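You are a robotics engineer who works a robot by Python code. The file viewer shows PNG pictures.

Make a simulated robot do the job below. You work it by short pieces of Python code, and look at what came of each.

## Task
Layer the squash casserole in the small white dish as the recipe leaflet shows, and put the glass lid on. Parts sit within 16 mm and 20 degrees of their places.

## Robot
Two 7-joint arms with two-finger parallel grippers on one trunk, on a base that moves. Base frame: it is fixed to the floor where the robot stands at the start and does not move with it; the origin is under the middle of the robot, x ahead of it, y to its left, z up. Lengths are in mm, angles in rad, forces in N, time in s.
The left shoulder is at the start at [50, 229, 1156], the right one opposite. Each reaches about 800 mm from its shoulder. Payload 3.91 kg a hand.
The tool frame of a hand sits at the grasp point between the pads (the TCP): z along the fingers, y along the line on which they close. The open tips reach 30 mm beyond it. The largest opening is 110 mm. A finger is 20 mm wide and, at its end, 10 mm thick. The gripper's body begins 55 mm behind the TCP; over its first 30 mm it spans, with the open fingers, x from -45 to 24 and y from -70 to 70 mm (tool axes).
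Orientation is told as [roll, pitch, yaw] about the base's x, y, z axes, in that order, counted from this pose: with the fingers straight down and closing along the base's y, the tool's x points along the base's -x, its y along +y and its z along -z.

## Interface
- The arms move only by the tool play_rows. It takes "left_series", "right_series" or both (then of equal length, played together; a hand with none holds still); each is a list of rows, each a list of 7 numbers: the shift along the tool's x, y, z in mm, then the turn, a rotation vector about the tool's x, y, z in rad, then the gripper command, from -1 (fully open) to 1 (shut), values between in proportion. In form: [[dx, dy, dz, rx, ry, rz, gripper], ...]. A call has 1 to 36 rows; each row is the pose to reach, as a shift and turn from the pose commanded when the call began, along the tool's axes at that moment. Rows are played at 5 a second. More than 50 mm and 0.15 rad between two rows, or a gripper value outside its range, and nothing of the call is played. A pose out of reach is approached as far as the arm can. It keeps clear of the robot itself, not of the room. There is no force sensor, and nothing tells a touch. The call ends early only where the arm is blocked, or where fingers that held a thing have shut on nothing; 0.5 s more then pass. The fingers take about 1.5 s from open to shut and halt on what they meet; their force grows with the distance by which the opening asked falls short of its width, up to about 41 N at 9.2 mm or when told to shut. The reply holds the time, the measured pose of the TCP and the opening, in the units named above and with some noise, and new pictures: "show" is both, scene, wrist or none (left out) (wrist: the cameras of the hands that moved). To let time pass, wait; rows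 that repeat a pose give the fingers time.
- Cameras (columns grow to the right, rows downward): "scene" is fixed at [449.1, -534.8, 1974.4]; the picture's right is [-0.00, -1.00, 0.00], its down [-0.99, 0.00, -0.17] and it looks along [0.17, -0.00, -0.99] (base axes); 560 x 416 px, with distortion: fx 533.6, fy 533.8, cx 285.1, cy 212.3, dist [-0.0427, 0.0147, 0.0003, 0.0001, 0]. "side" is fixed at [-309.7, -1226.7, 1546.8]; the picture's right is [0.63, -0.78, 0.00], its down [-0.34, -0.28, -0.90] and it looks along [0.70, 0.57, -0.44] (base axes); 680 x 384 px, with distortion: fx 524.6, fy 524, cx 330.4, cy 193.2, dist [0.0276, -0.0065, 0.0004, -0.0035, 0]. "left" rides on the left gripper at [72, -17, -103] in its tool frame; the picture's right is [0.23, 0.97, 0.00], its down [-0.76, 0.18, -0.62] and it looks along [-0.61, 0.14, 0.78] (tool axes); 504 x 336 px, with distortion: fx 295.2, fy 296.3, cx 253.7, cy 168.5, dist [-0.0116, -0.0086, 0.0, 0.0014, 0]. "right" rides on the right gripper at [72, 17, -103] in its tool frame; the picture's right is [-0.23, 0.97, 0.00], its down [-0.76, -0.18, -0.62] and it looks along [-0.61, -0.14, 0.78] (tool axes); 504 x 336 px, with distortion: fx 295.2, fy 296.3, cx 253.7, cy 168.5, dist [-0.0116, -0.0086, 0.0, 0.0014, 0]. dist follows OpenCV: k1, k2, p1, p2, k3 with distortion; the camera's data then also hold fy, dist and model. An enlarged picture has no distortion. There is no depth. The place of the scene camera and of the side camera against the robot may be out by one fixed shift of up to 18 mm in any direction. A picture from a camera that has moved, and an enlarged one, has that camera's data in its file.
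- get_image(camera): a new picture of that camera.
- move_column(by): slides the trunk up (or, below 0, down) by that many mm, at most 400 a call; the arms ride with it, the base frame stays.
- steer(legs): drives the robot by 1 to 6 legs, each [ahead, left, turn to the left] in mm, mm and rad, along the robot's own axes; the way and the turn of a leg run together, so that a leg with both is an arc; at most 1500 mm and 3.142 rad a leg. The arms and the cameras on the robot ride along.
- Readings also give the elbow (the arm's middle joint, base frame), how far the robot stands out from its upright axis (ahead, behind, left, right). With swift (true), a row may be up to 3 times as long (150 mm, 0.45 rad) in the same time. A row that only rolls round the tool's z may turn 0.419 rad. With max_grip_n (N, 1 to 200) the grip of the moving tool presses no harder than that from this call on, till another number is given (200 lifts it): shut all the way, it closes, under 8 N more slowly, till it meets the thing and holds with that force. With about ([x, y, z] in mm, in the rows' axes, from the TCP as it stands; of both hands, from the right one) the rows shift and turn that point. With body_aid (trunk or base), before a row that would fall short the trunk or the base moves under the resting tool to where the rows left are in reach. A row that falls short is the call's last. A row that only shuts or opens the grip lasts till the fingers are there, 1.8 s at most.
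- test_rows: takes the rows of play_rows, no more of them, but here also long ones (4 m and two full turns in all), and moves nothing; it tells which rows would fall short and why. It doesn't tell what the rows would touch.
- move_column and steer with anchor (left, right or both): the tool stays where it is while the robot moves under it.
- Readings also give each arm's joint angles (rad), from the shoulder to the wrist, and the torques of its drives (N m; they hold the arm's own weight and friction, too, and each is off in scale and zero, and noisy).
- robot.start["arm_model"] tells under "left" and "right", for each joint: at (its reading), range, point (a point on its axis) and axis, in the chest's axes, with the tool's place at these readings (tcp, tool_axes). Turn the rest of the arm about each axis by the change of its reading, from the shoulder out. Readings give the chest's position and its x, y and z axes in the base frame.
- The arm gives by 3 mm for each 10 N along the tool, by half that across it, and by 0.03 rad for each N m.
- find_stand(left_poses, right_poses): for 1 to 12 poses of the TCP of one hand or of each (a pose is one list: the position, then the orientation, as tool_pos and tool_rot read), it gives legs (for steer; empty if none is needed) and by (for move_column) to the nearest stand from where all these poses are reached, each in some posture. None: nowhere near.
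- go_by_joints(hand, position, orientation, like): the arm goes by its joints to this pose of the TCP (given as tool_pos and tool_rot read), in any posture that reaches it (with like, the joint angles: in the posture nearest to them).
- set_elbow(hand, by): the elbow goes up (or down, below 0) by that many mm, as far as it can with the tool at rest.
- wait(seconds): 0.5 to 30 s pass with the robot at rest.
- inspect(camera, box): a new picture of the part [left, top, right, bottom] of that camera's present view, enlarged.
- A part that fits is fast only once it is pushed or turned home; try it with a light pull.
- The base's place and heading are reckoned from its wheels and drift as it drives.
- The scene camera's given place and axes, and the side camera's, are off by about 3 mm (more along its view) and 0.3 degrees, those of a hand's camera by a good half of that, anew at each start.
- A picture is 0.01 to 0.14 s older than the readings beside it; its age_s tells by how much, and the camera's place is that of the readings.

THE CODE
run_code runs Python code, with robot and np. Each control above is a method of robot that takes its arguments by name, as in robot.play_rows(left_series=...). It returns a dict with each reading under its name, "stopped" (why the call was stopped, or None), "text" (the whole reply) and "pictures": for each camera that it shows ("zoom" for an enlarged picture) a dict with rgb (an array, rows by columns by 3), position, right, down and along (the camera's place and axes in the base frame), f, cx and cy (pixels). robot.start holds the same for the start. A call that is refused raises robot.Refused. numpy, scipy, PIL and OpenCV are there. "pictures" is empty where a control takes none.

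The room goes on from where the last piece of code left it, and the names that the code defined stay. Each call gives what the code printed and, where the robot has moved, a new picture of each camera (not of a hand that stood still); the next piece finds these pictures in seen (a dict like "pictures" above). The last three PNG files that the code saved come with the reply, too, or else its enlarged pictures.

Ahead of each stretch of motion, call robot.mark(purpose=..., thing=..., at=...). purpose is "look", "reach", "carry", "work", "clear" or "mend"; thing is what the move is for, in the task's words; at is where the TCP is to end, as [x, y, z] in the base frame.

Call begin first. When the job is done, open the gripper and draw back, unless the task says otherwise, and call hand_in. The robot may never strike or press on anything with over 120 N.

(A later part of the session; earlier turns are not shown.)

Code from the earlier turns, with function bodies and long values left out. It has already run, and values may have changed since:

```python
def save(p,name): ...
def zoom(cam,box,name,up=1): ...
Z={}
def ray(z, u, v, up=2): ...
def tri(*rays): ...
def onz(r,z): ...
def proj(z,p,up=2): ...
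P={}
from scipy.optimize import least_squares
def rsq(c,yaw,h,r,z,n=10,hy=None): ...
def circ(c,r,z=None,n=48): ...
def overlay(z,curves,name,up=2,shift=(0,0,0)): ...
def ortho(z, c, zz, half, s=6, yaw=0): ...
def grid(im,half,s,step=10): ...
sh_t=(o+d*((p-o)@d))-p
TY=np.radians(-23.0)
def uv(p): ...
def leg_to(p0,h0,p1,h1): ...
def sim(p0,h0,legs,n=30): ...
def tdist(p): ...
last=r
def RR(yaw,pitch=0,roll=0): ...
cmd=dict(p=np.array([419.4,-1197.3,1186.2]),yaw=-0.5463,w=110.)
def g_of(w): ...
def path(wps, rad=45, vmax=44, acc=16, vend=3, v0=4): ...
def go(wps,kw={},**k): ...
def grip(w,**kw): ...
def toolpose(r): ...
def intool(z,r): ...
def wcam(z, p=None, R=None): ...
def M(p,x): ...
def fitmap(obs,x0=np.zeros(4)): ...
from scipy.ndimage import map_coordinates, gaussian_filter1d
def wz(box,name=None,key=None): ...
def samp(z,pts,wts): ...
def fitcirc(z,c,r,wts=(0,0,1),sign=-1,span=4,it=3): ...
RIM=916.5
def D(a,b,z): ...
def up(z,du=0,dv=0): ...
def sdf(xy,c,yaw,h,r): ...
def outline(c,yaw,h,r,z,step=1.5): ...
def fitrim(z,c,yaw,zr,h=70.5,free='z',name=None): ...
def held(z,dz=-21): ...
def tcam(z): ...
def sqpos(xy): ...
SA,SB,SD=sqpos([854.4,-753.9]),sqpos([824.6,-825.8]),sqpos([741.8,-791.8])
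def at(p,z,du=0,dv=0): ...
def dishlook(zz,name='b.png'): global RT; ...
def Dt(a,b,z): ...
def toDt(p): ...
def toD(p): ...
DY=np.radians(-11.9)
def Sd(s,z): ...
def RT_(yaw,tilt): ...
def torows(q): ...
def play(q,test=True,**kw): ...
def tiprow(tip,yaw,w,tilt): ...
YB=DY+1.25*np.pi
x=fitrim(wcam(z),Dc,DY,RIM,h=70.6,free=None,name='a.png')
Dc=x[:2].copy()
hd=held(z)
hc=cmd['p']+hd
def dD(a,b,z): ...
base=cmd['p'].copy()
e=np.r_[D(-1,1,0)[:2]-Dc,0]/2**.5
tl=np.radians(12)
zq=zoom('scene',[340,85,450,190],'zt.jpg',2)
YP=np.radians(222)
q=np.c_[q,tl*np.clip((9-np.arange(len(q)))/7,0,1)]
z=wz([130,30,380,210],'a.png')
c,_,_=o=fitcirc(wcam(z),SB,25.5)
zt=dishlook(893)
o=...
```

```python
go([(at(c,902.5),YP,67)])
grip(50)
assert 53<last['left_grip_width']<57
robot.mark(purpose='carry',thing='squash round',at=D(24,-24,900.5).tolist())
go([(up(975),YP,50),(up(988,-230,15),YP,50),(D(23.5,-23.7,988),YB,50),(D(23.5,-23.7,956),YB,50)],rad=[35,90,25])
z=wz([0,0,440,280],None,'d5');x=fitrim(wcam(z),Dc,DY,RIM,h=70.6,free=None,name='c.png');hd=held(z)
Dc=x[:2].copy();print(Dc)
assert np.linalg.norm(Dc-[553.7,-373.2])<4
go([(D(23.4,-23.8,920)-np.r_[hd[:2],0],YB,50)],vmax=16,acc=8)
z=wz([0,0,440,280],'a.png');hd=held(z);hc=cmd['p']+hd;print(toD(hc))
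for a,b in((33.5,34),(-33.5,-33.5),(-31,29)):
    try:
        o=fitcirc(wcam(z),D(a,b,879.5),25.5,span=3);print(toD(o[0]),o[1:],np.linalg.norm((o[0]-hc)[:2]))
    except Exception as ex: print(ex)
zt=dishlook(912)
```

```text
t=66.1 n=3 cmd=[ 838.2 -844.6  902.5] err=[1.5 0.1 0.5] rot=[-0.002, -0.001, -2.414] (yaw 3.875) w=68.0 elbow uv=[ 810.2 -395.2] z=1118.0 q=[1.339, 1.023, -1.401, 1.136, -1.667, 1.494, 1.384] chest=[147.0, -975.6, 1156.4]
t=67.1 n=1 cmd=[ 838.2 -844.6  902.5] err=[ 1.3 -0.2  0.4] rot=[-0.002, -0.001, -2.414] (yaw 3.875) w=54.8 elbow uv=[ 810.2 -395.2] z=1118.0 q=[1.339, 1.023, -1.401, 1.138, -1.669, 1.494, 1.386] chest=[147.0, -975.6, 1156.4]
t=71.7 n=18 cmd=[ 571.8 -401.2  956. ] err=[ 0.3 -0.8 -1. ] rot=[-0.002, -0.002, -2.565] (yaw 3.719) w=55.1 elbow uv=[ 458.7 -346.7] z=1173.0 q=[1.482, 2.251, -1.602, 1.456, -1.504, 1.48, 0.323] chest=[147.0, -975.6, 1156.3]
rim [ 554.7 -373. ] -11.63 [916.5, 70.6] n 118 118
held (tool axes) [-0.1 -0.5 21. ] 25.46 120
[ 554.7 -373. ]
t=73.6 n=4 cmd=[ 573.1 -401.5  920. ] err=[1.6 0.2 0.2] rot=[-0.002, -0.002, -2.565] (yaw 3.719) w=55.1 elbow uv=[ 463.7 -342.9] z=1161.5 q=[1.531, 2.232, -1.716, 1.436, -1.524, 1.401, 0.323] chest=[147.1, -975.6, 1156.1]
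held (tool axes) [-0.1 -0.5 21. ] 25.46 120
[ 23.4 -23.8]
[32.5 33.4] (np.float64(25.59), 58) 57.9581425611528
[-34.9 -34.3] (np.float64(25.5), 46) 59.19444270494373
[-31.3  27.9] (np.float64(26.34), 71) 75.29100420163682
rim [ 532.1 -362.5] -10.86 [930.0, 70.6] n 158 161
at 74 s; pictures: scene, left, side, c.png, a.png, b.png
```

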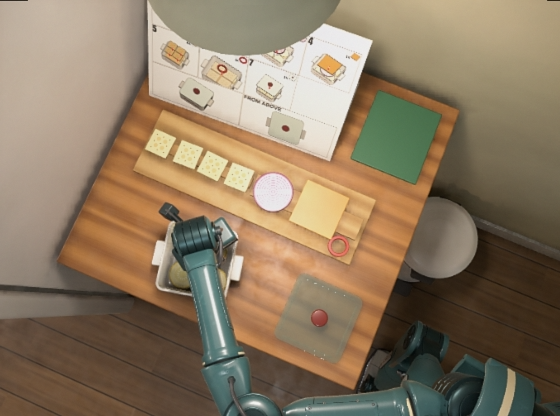

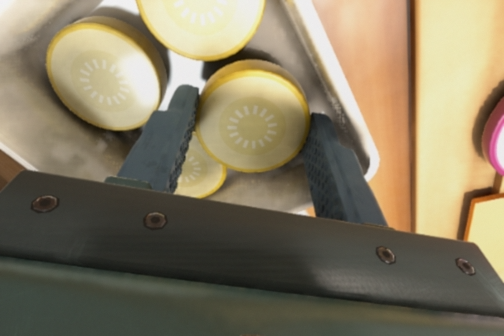

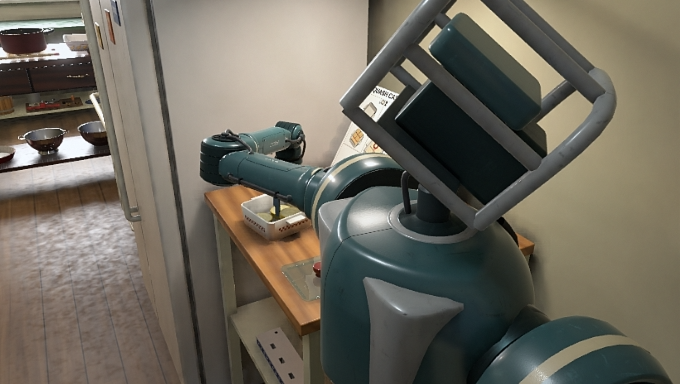

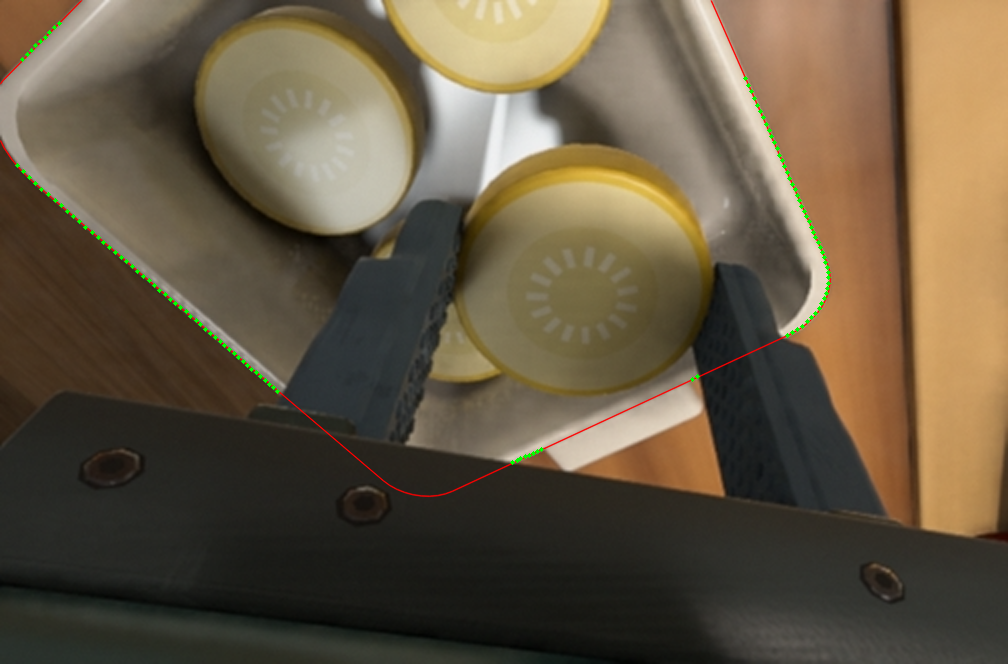

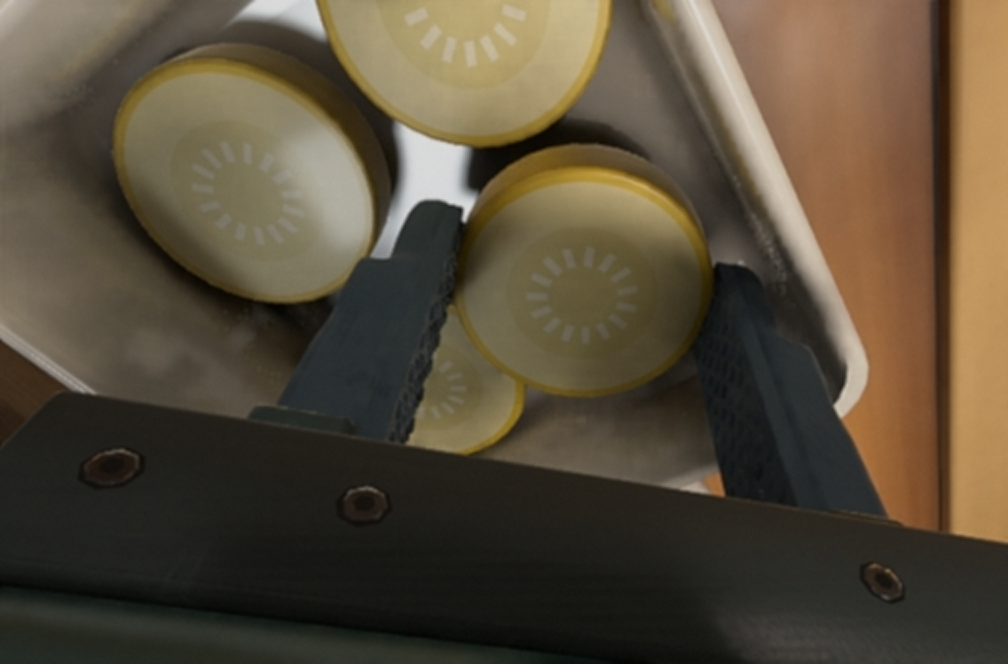

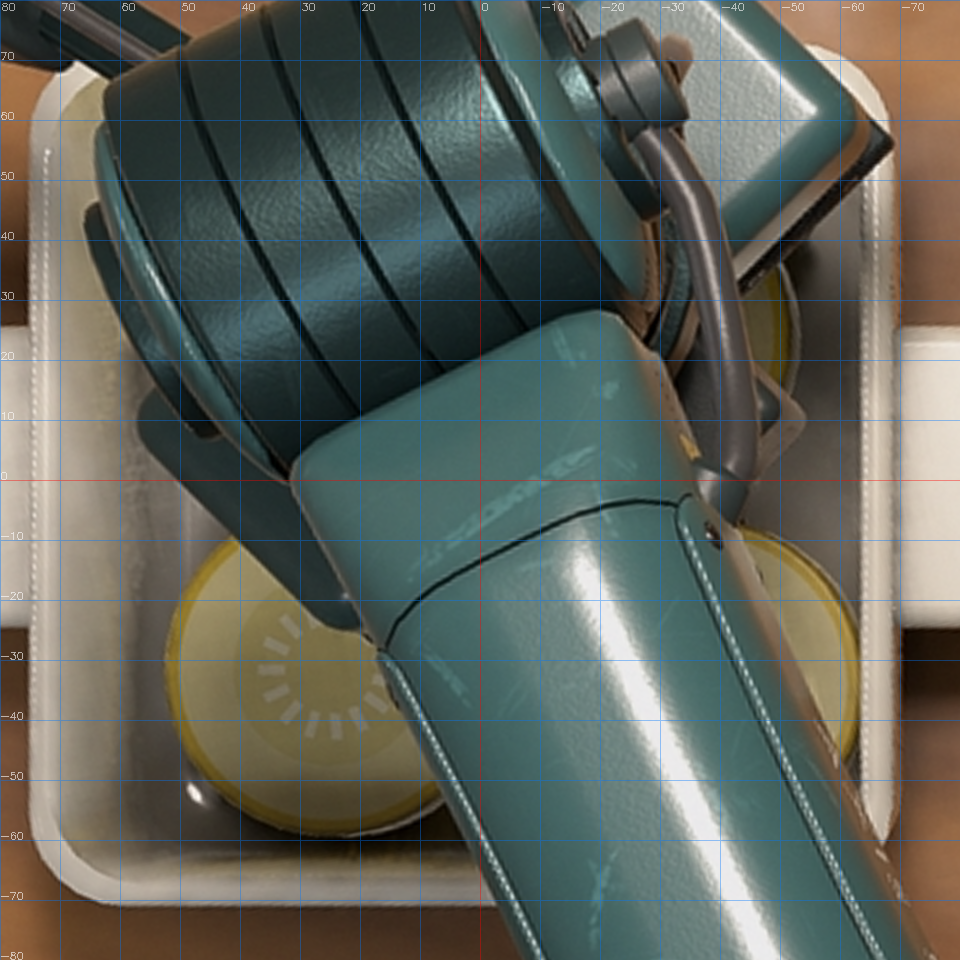

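```python
go([(dD(-0.7,-0.4,917),YB,50),(dD(-0.7,-0.4,901),YB,50)],rad=1,vmax=7,acc=6)
z=wz([0,0,440,280]);o=fitcirc(wcam(z),cmd['p']+[0,0,-21],25.5);print(o);assert abs(o[1]-25.5)<0.35 and o[2]>100
robot.mark(purpose='work',thing='squash round',at=up(907).tolist())
play([np.r_[dD(-1.1,1.1,901),YB,60]],test=False)
base=cmd['p'].copy();e=np.r_[D(1,-1,0)[:2]-Dc,0]/2**.5;tl=np.radians(-12)
play([tiprow(at(base,871+7.6*f)+0.5*f*e,YB,60,tl*f) for f in(0.2,0.55,0.85,1)])
play([tiprow(at(base,878.6)+s*e,YB,w,tl) for s,w in((1,54),(3,48),(5,46))])
z=wz([0,0,440,280],'a.png');z['pose']=(cmd['p'].copy(),RT_(YB,tl))
o=fitcirc(wcam(z),D(29,-30,879.5),25.5);print(toD(o[0]),o[1:])
zt=dishlook(893)
```

```text
t=74.7 n=4 cmd=[ 572.3 -401.8  901. ] err=[ 1.  -0.6 -0.2] rot=[-0.002, -0.002, -2.565] (yaw 3.719) w=55.1 elbow uv=[ 465.8 -338.5] z=1155.2 q=[1.545, 2.225, -1.777, 1.433, -1.524, 1.351, 0.323] chest=[147.1, -975.6, 1156.1]
(array([ 571.9, -401.4,  880. ]), np.float64(25.45), 120)
t=75.5 n=1 cmd=[ 571.4 -400.5  901. ] err=[ 0.7 -0.2 -0.1] rot=[-0.002, -0.002, -2.565] (yaw 3.719) w=59.8 elbow uv=[ 465.8 -338.5] z=1155.2 q=[1.545, 2.227, -1.778, 1.428, -1.522, 1.349, 0.318] chest=[147.0, -975.6, 1156.1]
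t=76.8 n=4 cmd=[ 568.3 -395.6  907.9] err=[ 2.7 -0.8 -0.3] rot=[0.207, 0.002, -2.567] (yaw 3.719) w=59.8 elbow uv=[ 453.6 -348.1] z=1136.6 q=[1.669, 2.274, -1.768, 1.323, -1.395, 1.401, 0.147] chest=[148.0, -975.9, 1156.9]
t=77.8 n=3 cmd=[ 570.8 -399.4  907.9] err=[ 1.2  0.  -0.1] rot=[0.207, 0.002, -2.565] (yaw 3.719) w=46.1 elbow uv=[ 454.8 -349.6] z=1134.8 q=[1.667, 2.272, -1.768, 1.333, -1.396, 1.398, 0.159] chest=[148.0, -975.9, 1156.9]
[ 29.2 -29.9] (np.float64(25.47), 101)
rim [ 532.1 -362.6] -10.88 [930.0, 70.6] n 199 205
at 78 s; pictures: scene, left, side, a.png, b.png
```

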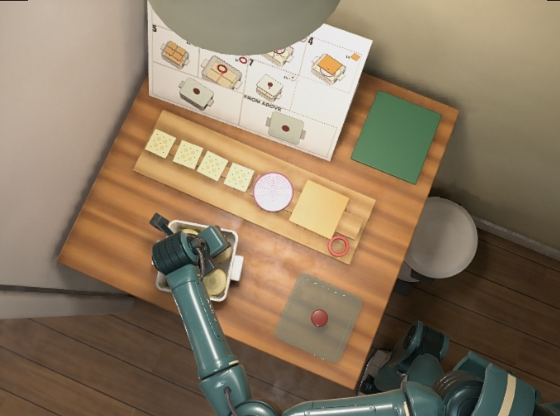

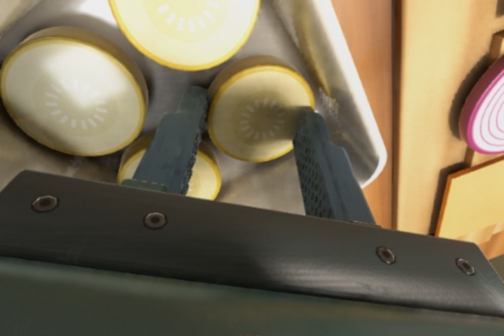

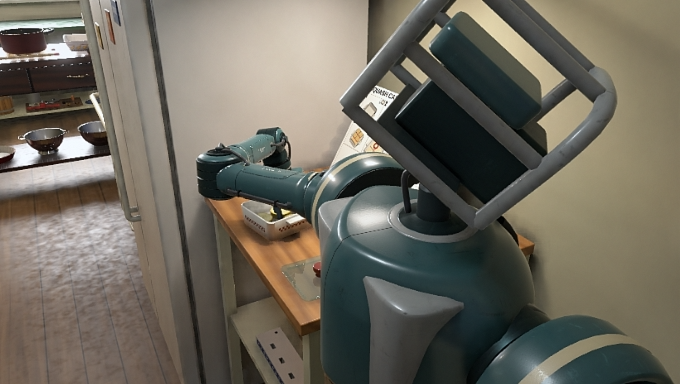

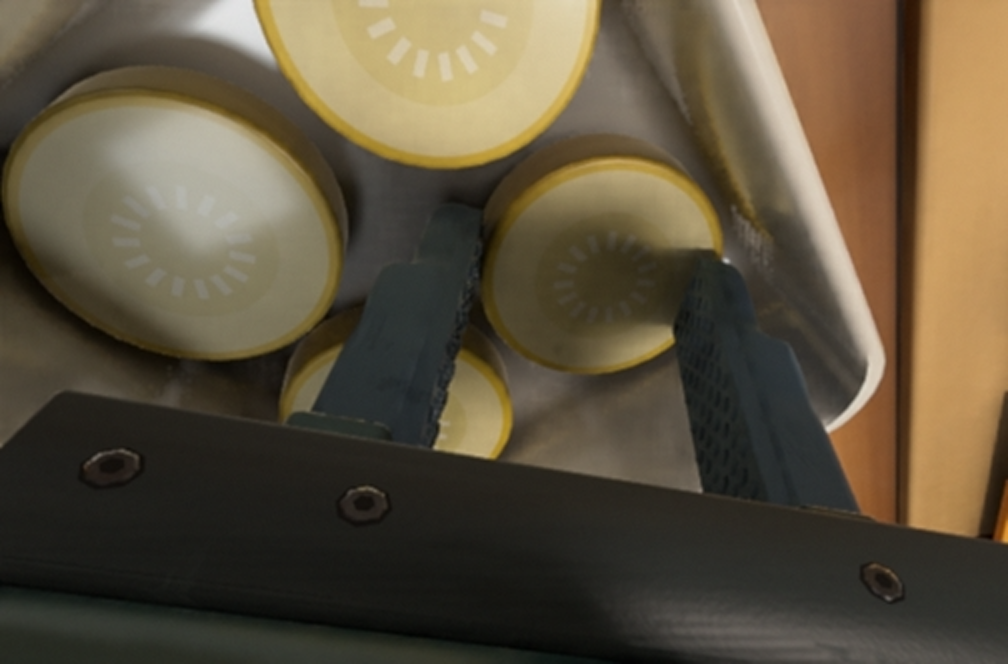

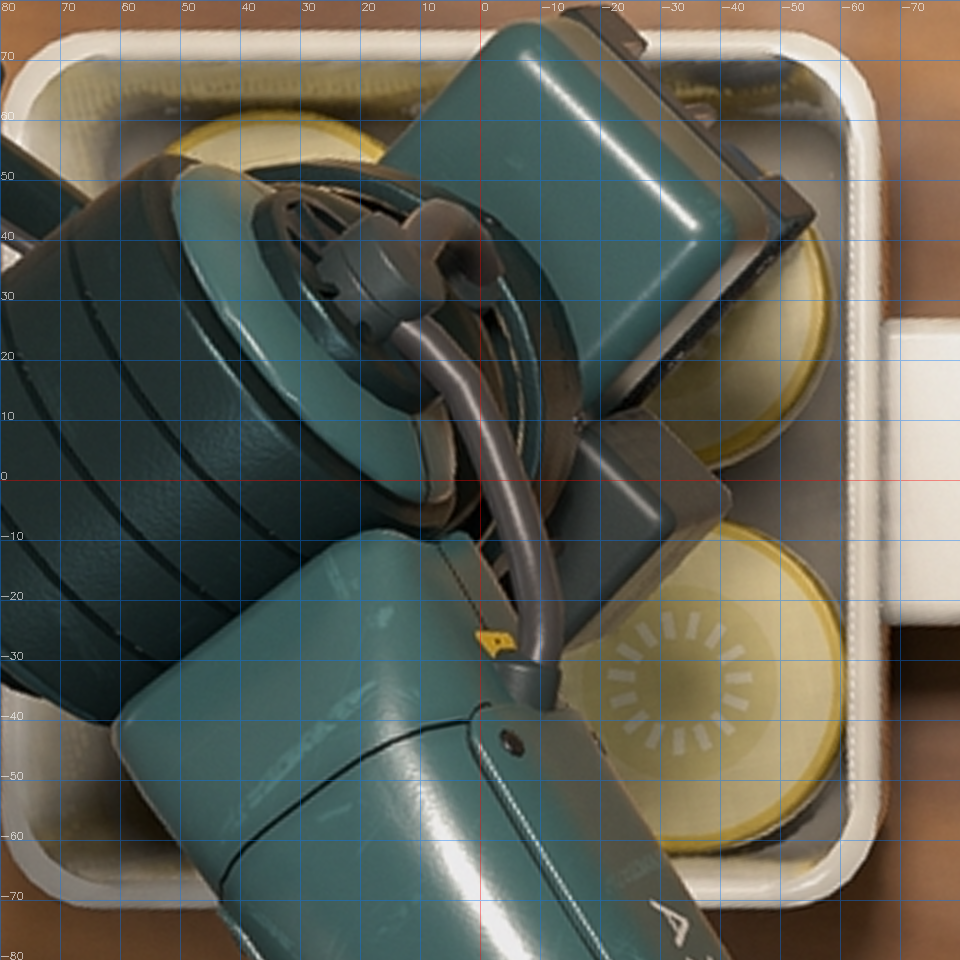

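```python
def fitsim(pairs):
    a=np.array([complex(*p[0][:2]) for p in pairs]);b=np.array([complex(*p[1][:2]) for p in pairs])
    k=np.linalg.lstsq(np.c_[a,np.ones(len(a))],b,rcond=None)[0];print('sim',abs(k[0]),np.degrees(np.angle(k[0])),abs(a*k[0]+k[1]-b));return k
def S2C(p,z): w=complex(p[0],p[1])*KS[0]+KS[1];return np.array([w.real,w.imag,z])
KS=fitsim([((532.1,-362.5),(554,-373.3)),((775,-723),(789.5,-742.2)),((854.4,-753.9),(868.6,-774.4)),((824.5,-825.8),(838.2,-844.6))])
zb=zoom('scene',[245,160,385,270],'zt.jpg',2)
ON,RON,n=fitcirc(zb,at(P['onion']+sh_t,898.3),36.5,wts=(0,1,0),span=2);print(ON,RON,n);assert n>100
ONc=S2C(ON,884.7);YP=TY+np.angle(KS[0])+1.5*np.pi
robot.mark(purpose='reach',thing='onion slice',at=at(ONc,908).tolist())
q=path([(at(base,990)-12*e,YB,46),(at(ONc,985,-20,0),YP,95),(at(ONc,930),YP,95)],rad=[30,45],vmax=36)
q=np.c_[q,tl*np.clip((8-np.arange(len(q)))/6,0,1)];assert q[-1,5]==0
play(q)
z=wz([110,10,400,210],'a.png');c,_,_=o=fitcirc(wcam(z),ONc,RON,wts=(0,1,0),span=2.5);print(ONc,o)
overlay(wcam(z),[circ(c,o[1]),circ(c,40.3,c[2]-8.5)],'a.png')
zt=dishlook(893)
for a,b in((33.5,34),(-33.5,-33.5),(-31,29),(30,-30)):
    o=fitcirc(zt,Dt(a,b,893),25.5,span=2.5);print(toDt(o[0]),o[1:])
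```

```text
sim 1.0050151535146745 -1.2729730952288836 [0.3 1.1 0.6 1.3]
[ 675.6 -510.4  898.3] 37.89 103
t=80.6 n=12 cmd=[ 694.8 -525.4  930. ] err=[ 0.4 -0.7  1.1] rot=[0.002, 0.001, -1.995] (yaw 4.289) w=94.9 elbow uv=[ 568.1 -311. ] z=1176.4 q=[1.365, 1.89, -1.569, 1.477, -1.487, 1.381, 1.272] chest=[147.7, -974.4, 1158.2]
[ 694.8 -525.4  884.7] (array([ 694.2, -524.4,  884.7]), np.float64(37.96), 120)
rim [ 532.1 -362.5] -10.86 [930.0, 70.6] n 293 294
[33.7 34.1] (np.float64(25.56), 120)
[-33.9 -33.3] (np.float64(25.58), 120)
[-31.3  28.9] (np.float64(25.57), 120)
[ 29.7 -29.7] (np.float64(25.57), 120)
at 81 s; pictures: scene, left, side, a.png, b.png
```

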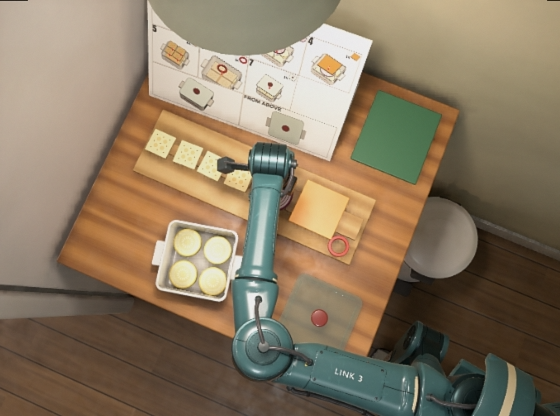

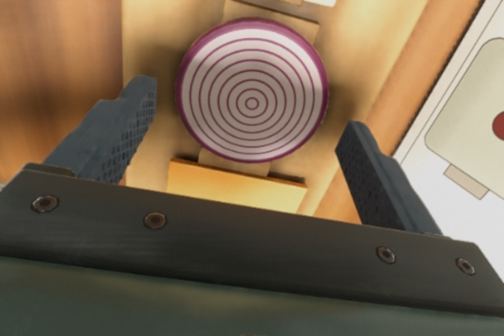

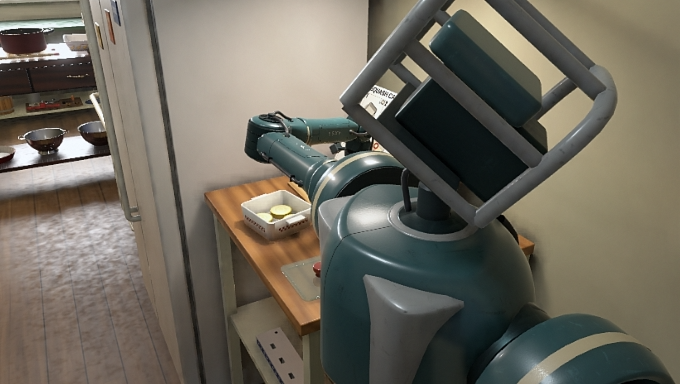

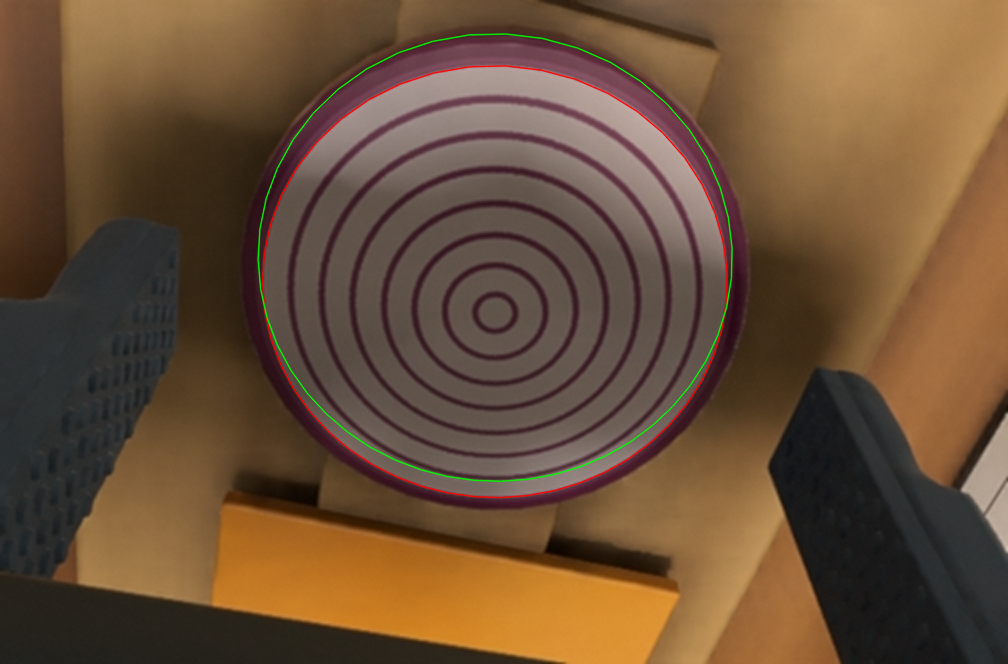

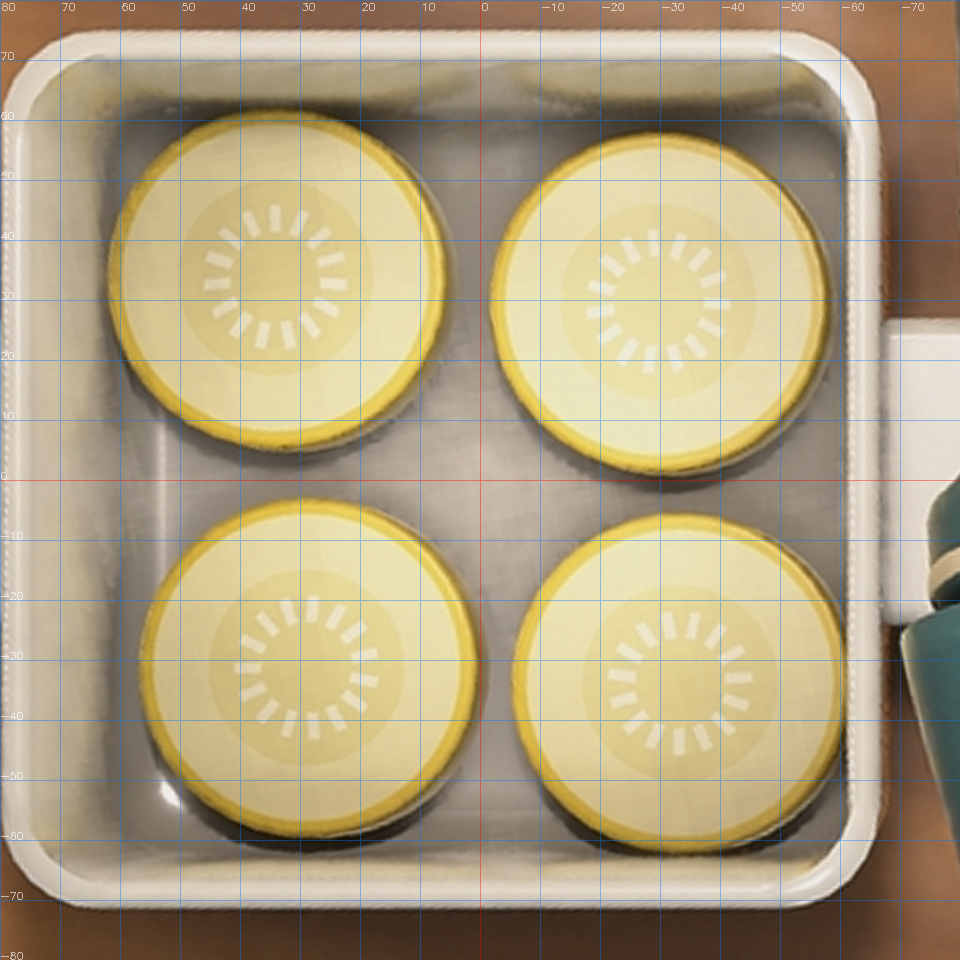

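```python
go([(at(c,907.2),YP,92)])
grip(75);assert 78<last['left_grip_width']<84
z=wz([110,10,400,230],'c.png');o=fitcirc(wcam(z),c,RON,wts=(0,1,0),span=2.5);print(o)
YC=DY+1.5*np.pi;Dc=np.array([554.1,-373.2])
robot.mark(purpose='carry',thing='onion slice',at=D(0,0,911).tolist())
go([(up(982),YP,75),(D(0,0,982),YC,75),(D(0,0,957),YC,75)],rad=[40,22],vmax=36)
z=wz([40,0,470,280]);x=fitrim(wcam(z),Dc,DY,RIM,h=70.6,free=None,name='a.png')
o=fitcirc(wcam(z),cmd['p']+[0,0,-22.5],RON,wts=(0,1,0),span=2.5);hd=o[0]-cmd['p'];print(hd,o)
```

```text
t=81.6 n=3 cmd=[ 694.2 -524.4  907.2] err=[-0.6 -0.1  0.5] rot=[0.001, 0.001, -1.995] (yaw 4.289) w=91.8 elbow uv=[ 571.8 -314.6] z=1174.4 q=[1.342, 1.874, -1.63, 1.464, -1.47, 1.3, 1.265] chest=[147.9, -974.5, 1158.2]
t=82.6 n=1 cmd=[ 694.2 -524.4  907.2] err=[ 0.2 -1.4  0.6] rot=[0.001, 0.002, -1.997] (yaw 4.289) w=82.6 elbow uv=[ 571.8 -314.6] z=1174.4 q=[1.342, 1.876, -1.627, 1.464, -1.471, 1.304, 1.265] chest=[147.8, -974.4, 1158.2]
(array([ 694. , -524.1,  884.7]), np.float64(37.95), 120)
t=85.2 n=11 cmd=[ 554.1 -373.2  957. ] err=[0.7 0.2 0.3] rot=[-0.001, 0.003, -1.779] (yaw 4.505) w=82.6 elbow uv=[ 452.9 -346.7] z=1177.6 q=[1.447, 2.272, -1.609, 1.377, -1.47, 1.456, 1.005] chest=[147.2, -974.8, 1156.5]
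rim [ 553.1 -373.3] -11.79 [916.5, 70.6] n 140 148
[ -0.3   0.3 -22.5] (array([ 553.8, -372.9,  934.5]), np.float64(37.98), 120)
at 85 s; pictures: scene, left, side, c.png, a.png
```

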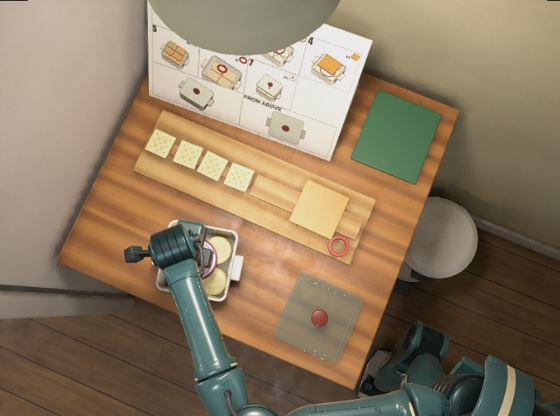

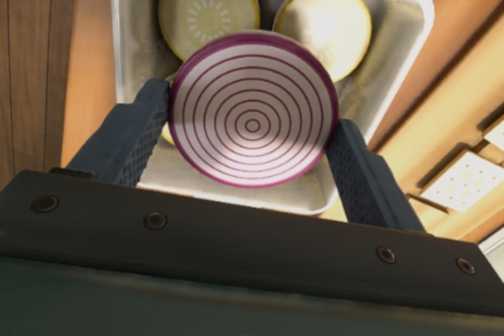

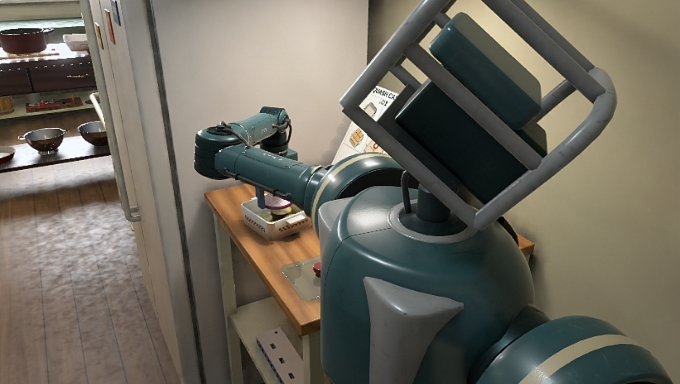

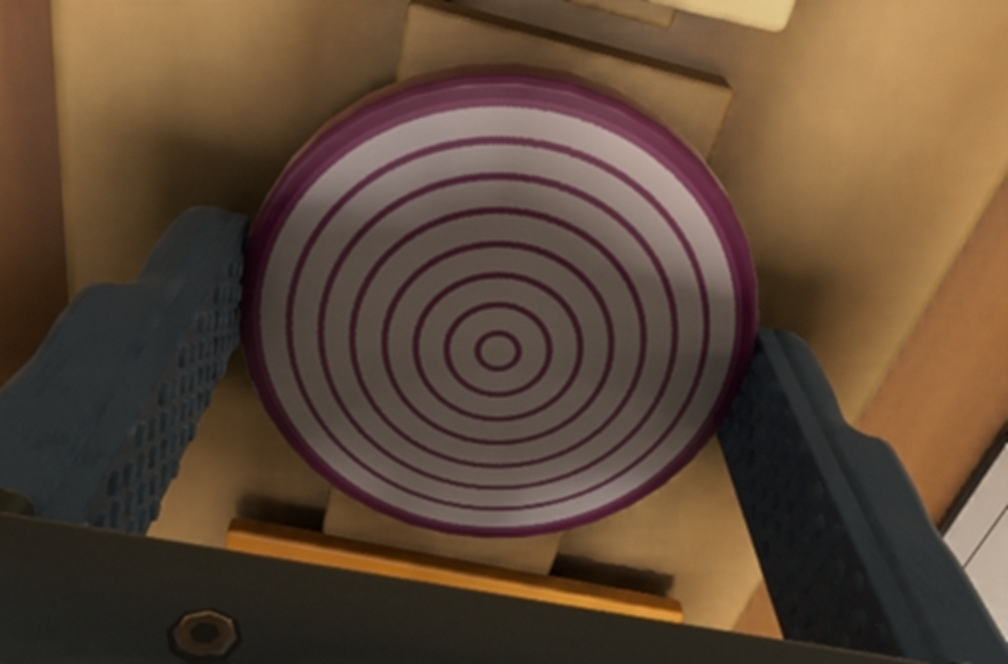

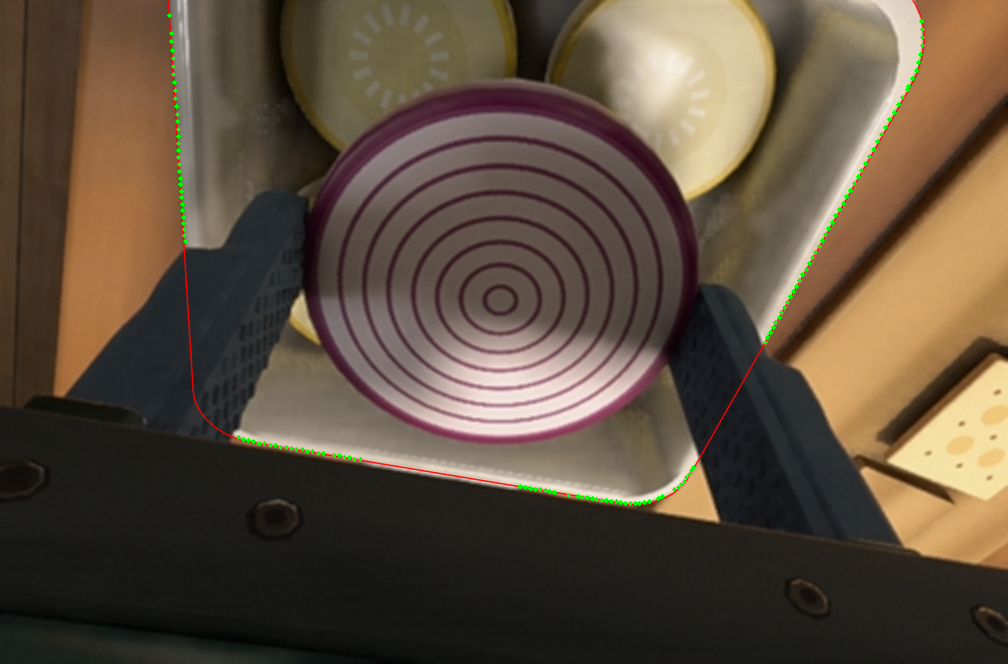

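```python
Dc=np.array([553.2,-373.3])
go([(D(0,0,910.7),YC,75)],vmax=16,acc=7)
robot.mark(purpose='clear',thing='onion slice',at=up(980).tolist())
grip(89)
z=wz([110,10,400,230],'a.png');o=fitcirc(wcam(z),cmd['p']+[0,0,-22.5],RON,wts=(0,1,0),span=2.5);print(o[0]-cmd['p'],o)
def fitsq(z,c,yaw,h,wts,span=3,name=None,sign=-1):
    x=np.array([c[0],c[1],yaw,h],float)
    for sp in(span,2,1.5):
        p,n=outline(x,x[2],x[3],1,c[2],step=h/30);t=np.arange(-sp,sp,0.1);pts=p[:,None]+n[:,None]*t[None,:,None]
        B=samp(z,pts,wts);ok=~np.isnan(B).any(1);B=B[ok];pts=pts[ok]
        g=sign*gaussian_filter1d(B,3,axis=1,order=1);j=g.argmax(1);E=pts[np.arange(len(j)),j][g.max(1)>0.35*np.median(g.max(1))]
        s=least_squares(lambda v:sdf(E[:,:2],v,v[2],v[3],1),x,loss='cauchy',f_scale=0.3,x_scale=[1,1,0.01,1]);x=s.x
    if name: overlay(z,[rsq(x,x[2],x[3],1,c[2])],name)
    print('sq',x[:2],round(np.degrees(x[2]),2),round(x[3],2),(abs(s.fun)<0.5).sum(),len(E));return np.r_[x[:2],c[2]],x[2],x[3]
zb=zoom('scene',[245,160,385,270],'zt.jpg',2)
CH,CHY,CHH=fitsq(zb,at(sum(P['ch%d'%i] for i in(1,2,3,4))/4+sh_t,894.5),TY-0.03,47,(1,0,0),name='b.png')
overlay(Z['s_board'],[rsq(CH-2*sh_t,CHY,CHH,0.5,895.1),rsq(CH-2*sh_t,CHY,CHH,0.5,891.1)],'c.png');
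```

```text
t=86.7 n=5 cmd=[ 553.2 -373.3  910.7] err=[ 1.  -0.6 -0.7] rot=[-0.001, 0.003, -1.779] (yaw 4.505) w=82.6 elbow uv=[ 461.  -342.5] z=1164.2 q=[1.52, 2.253, -1.758, 1.36, -1.494, 1.354, 1.004] chest=[147.9, -975.0, 1156.8]
t=87.2 n=1 cmd=[ 553.2 -373.3  910.7] err=[ 0.6 -0.5 -0.1] rot=[-0.001, 0.003, -1.779] (yaw 4.505) w=89.6 elbow uv=[ 457.7 -344.3] z=1163.1 q=[1.52, 2.253, -1.758, 1.365, -1.494, 1.354, 1.007] chest=[147.9, -975.0, 1156.8]
[ -0.4   1.5 -22.5] (array([ 552.8, -371.8,  888.2]), np.float64(37.78), 120)
sq [ 639.  -605.1] -24.87 47.46 242 242
at 87 s; pictures: scene, left, side, a.png, b.png, c.png
```

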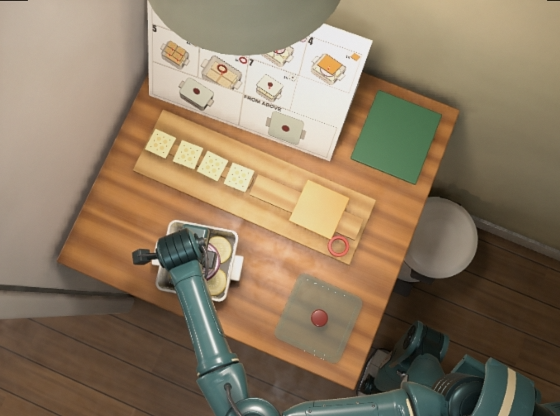

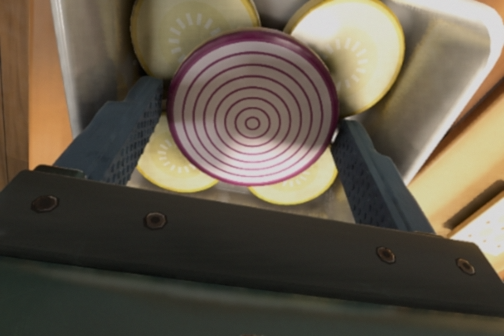

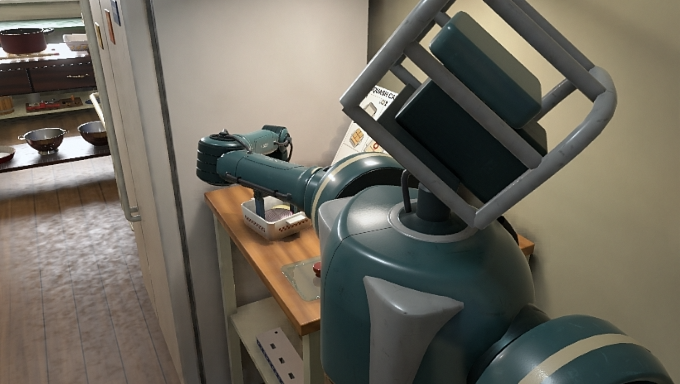

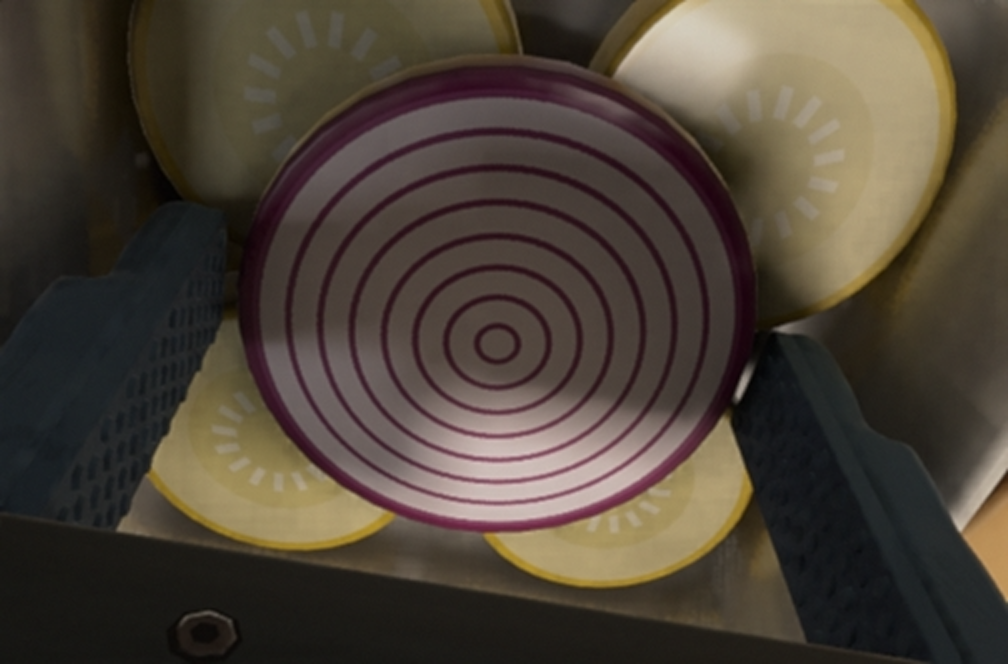

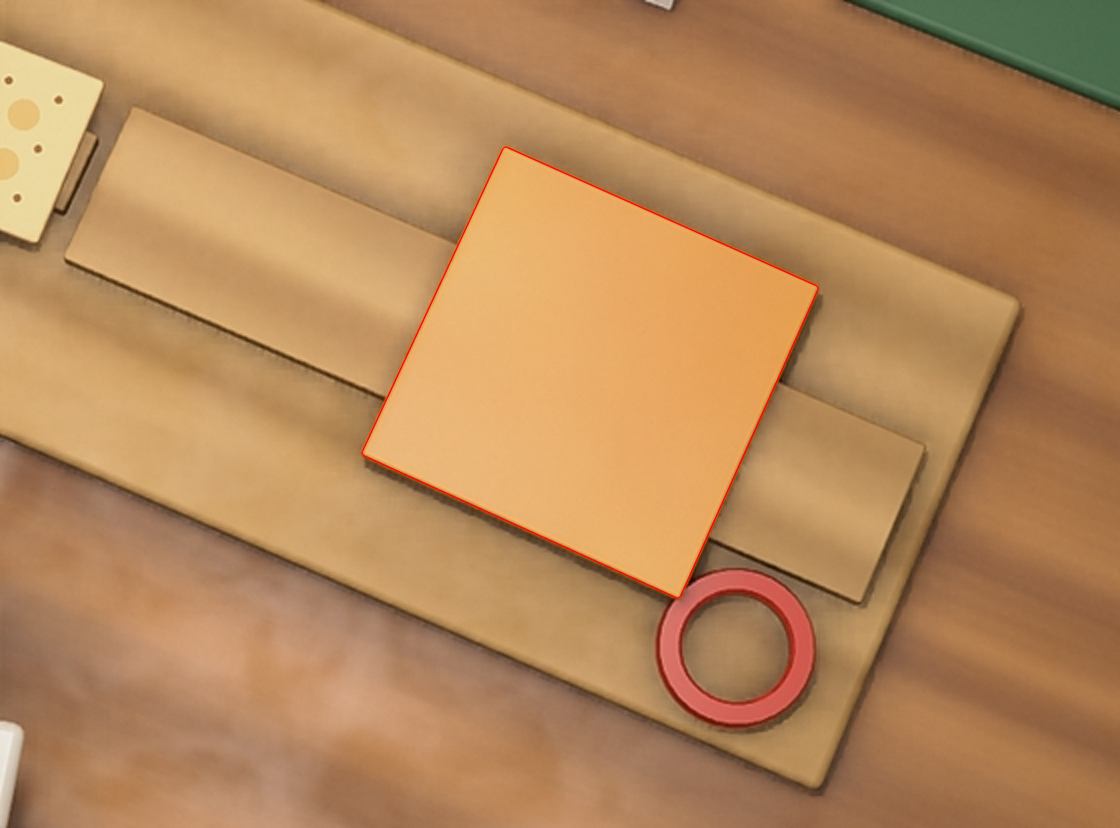

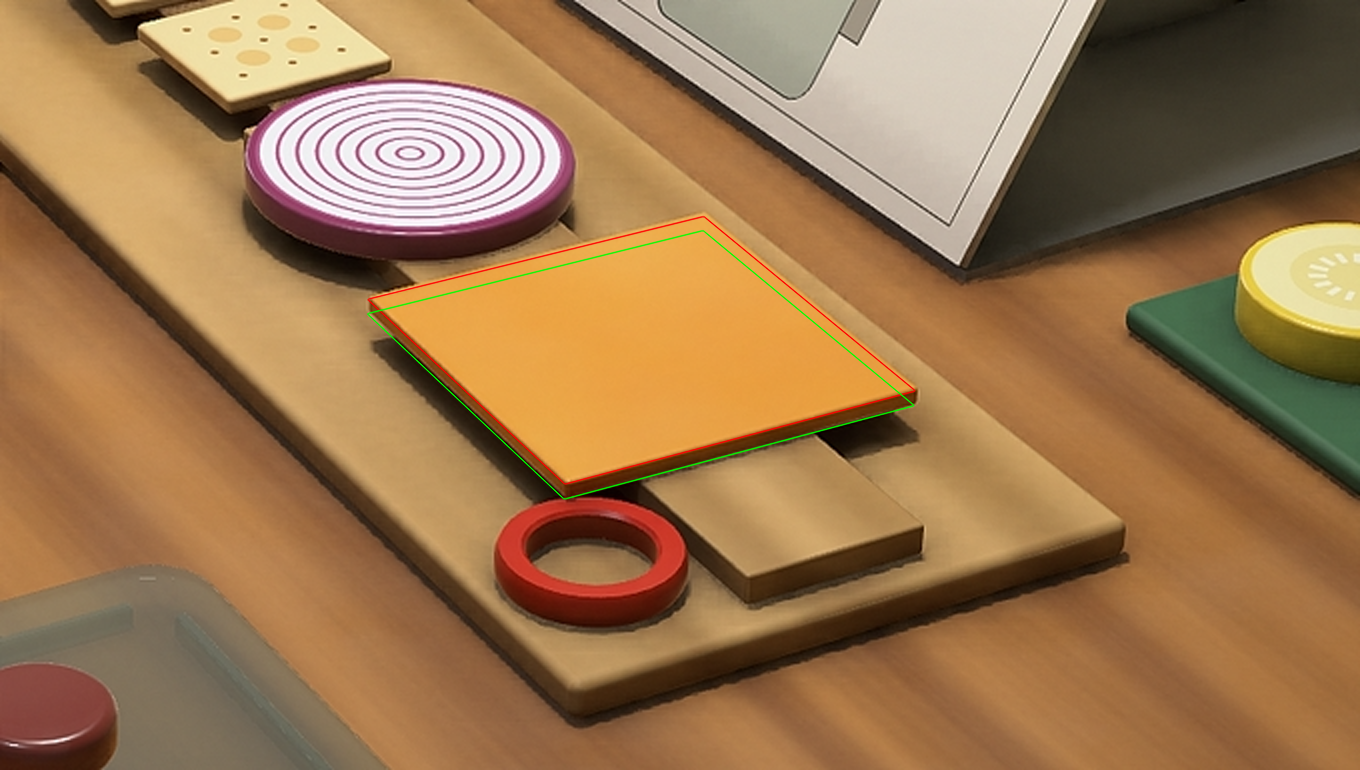

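```python
CHc=S2C(CH,880.8);YP=CHY+np.angle(KS[0])+1.5*np.pi
robot.mark(purpose='reach',thing='cheese slice',at=at(CHc,905).tolist())
go([(up(985),YC,89),(at(CHc,980,-15,10),YP,107),(at(CHc,930),YP,107)],rad=[30,45],vmax=38)
z=wz([90,0,420,220]);c,cy,h=fitsq(wcam(z),CHc,YP-1.5*np.pi,47.4,(1,0,-1),name='a.png',span=4);print(CHc,np.degrees(YP)-270)
zt=dishlook(901.4);o=fitcirc(zt,Dt(0,0,901.4),RON,wts=(0,1,0),span=2.5);print(toDt(o[0]),o[1:])
```

```text
t=90.1 n=12 cmd=[ 655.9 -619.7  930. ] err=[ 0.8  0.7 -0.1] rot=[-0.001, 0.001, -2.024] (yaw 4.256) w=106.6 elbow uv=[ 552.5 -314.5] z=1176.3 q=[1.351, 1.941, -1.545, 1.864, -1.548, 1.377, 1.587] chest=[147.9, -974.5, 1156.6]
sq [ 655.4 -620.1] -26.06 48.18 212 214
[ 655.9 -619.7  880.8] -26.14453578342085
rim [ 532.1 -362.5] -10.86 [930.0, 70.6] n 293 294
[0.4 0.3] (np.float64(37.89), 120)
at 90 s; pictures: scene, left, side, a.png, b.png
```

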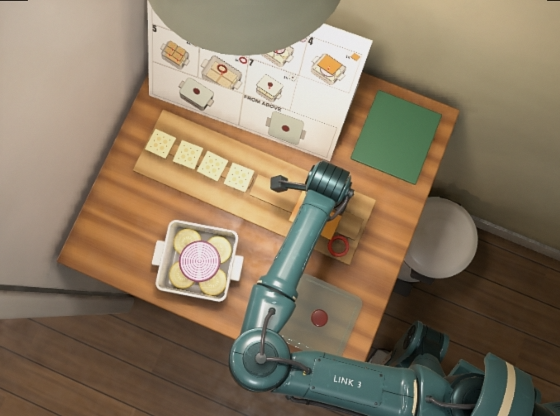

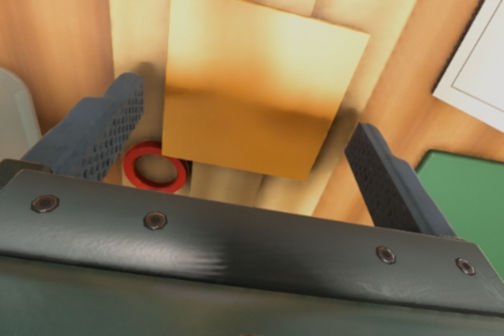

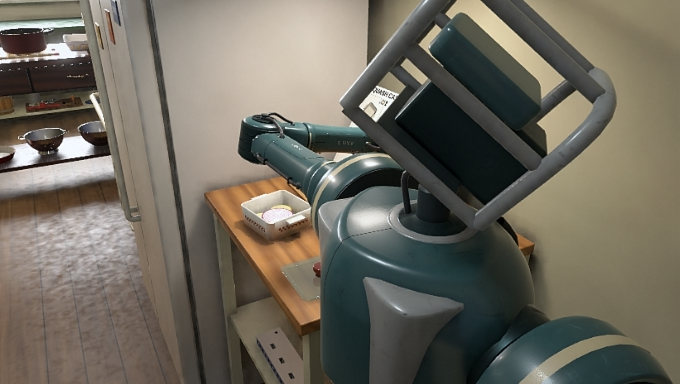

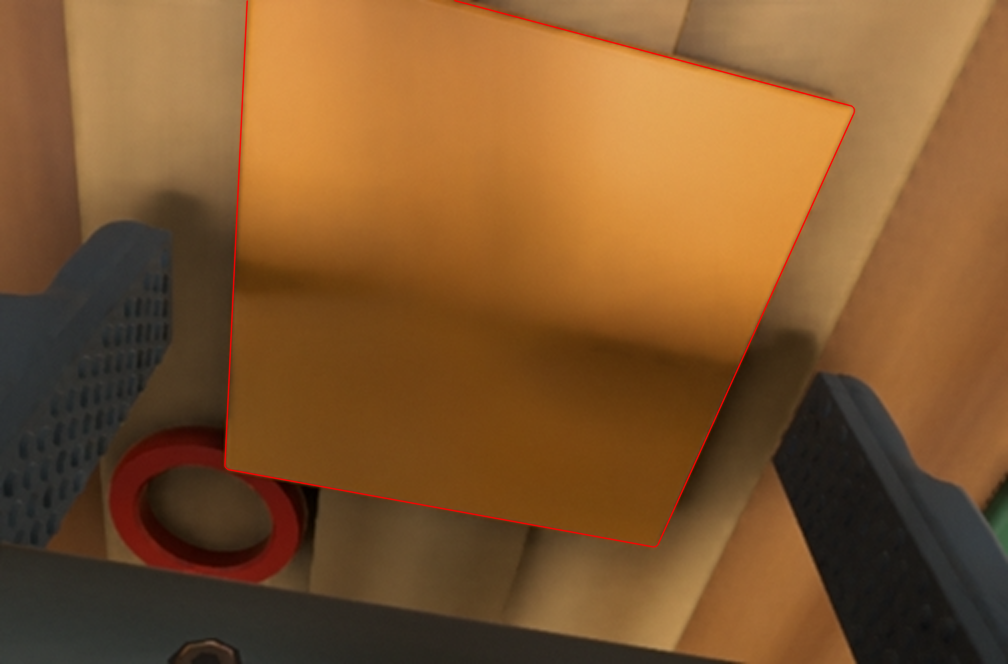

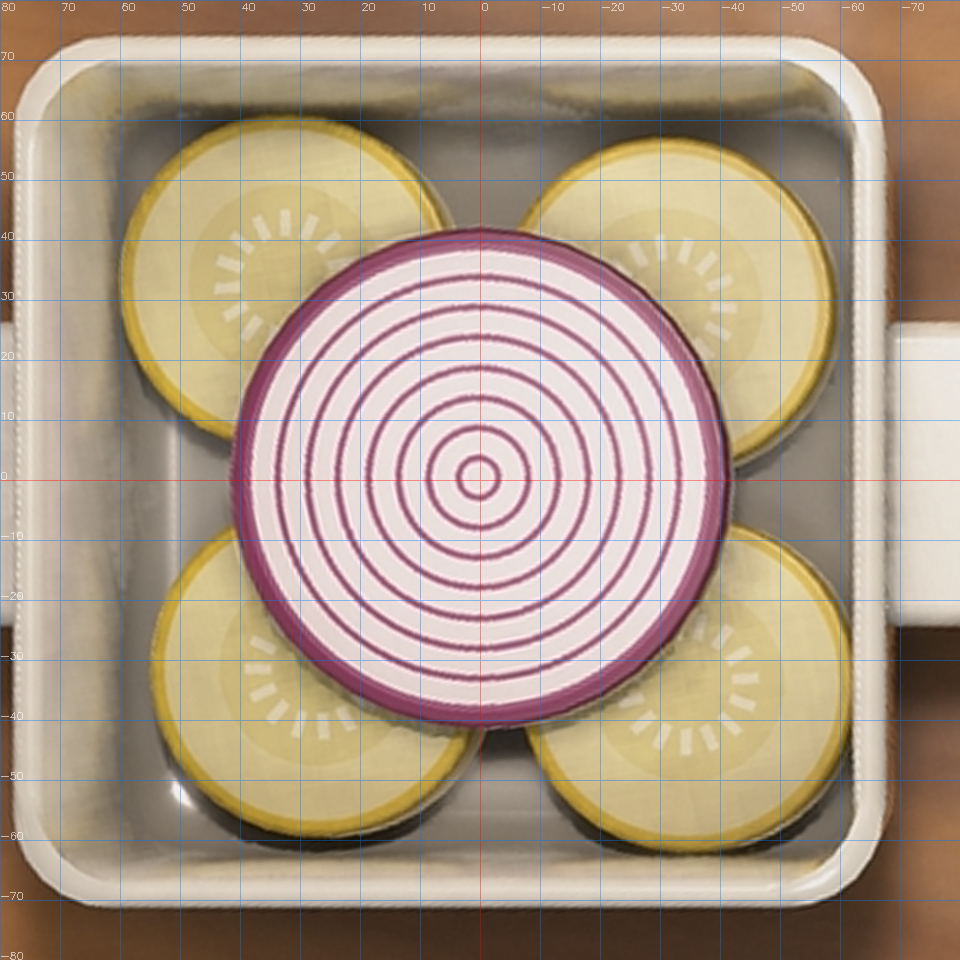

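```python
go([(at(c,905.3),YP,106)])
grip(91,max_grip_n=12)
z=wz([90,0,420,220]);c,cy,h=fitsq(wcam(z),c,YP-1.5*np.pi,48,(1,0,-1),name='a.png');print(c-cmd['p'])
```

```text
t=91.1 n=3 cmd=[ 655.4 -620.1  905.3] err=[0.4 0.3 0. ] rot=[-0.003, 0.001, -2.024] (yaw 4.256) w=106.6 elbow uv=[ 559.2 -315.1] z=1179.0 q=[1.323, 1.923, -1.599, 1.854, -1.562, 1.297, 1.592] chest=[148.0, -974.5, 1156.5]
t=92.3 n=1 cmd=[ 655.4 -620.1  905.3] err=[0.5 0.3 0.1] rot=[-0.003, 0.001, -2.024] (yaw 4.256) w=95.5 elbow uv=[ 559.2 -315.1] z=1179.0 q=[1.323, 1.923, -1.599, 1.854, -1.562, 1.299, 1.592] chest=[147.9, -974.5, 1156.5]
sq [ 655.3 -619.4] -26.01 47.75 217 219
[ -0.1   0.7 -24.5]
at 92 s; pictures: scene, left, side, a.png
```

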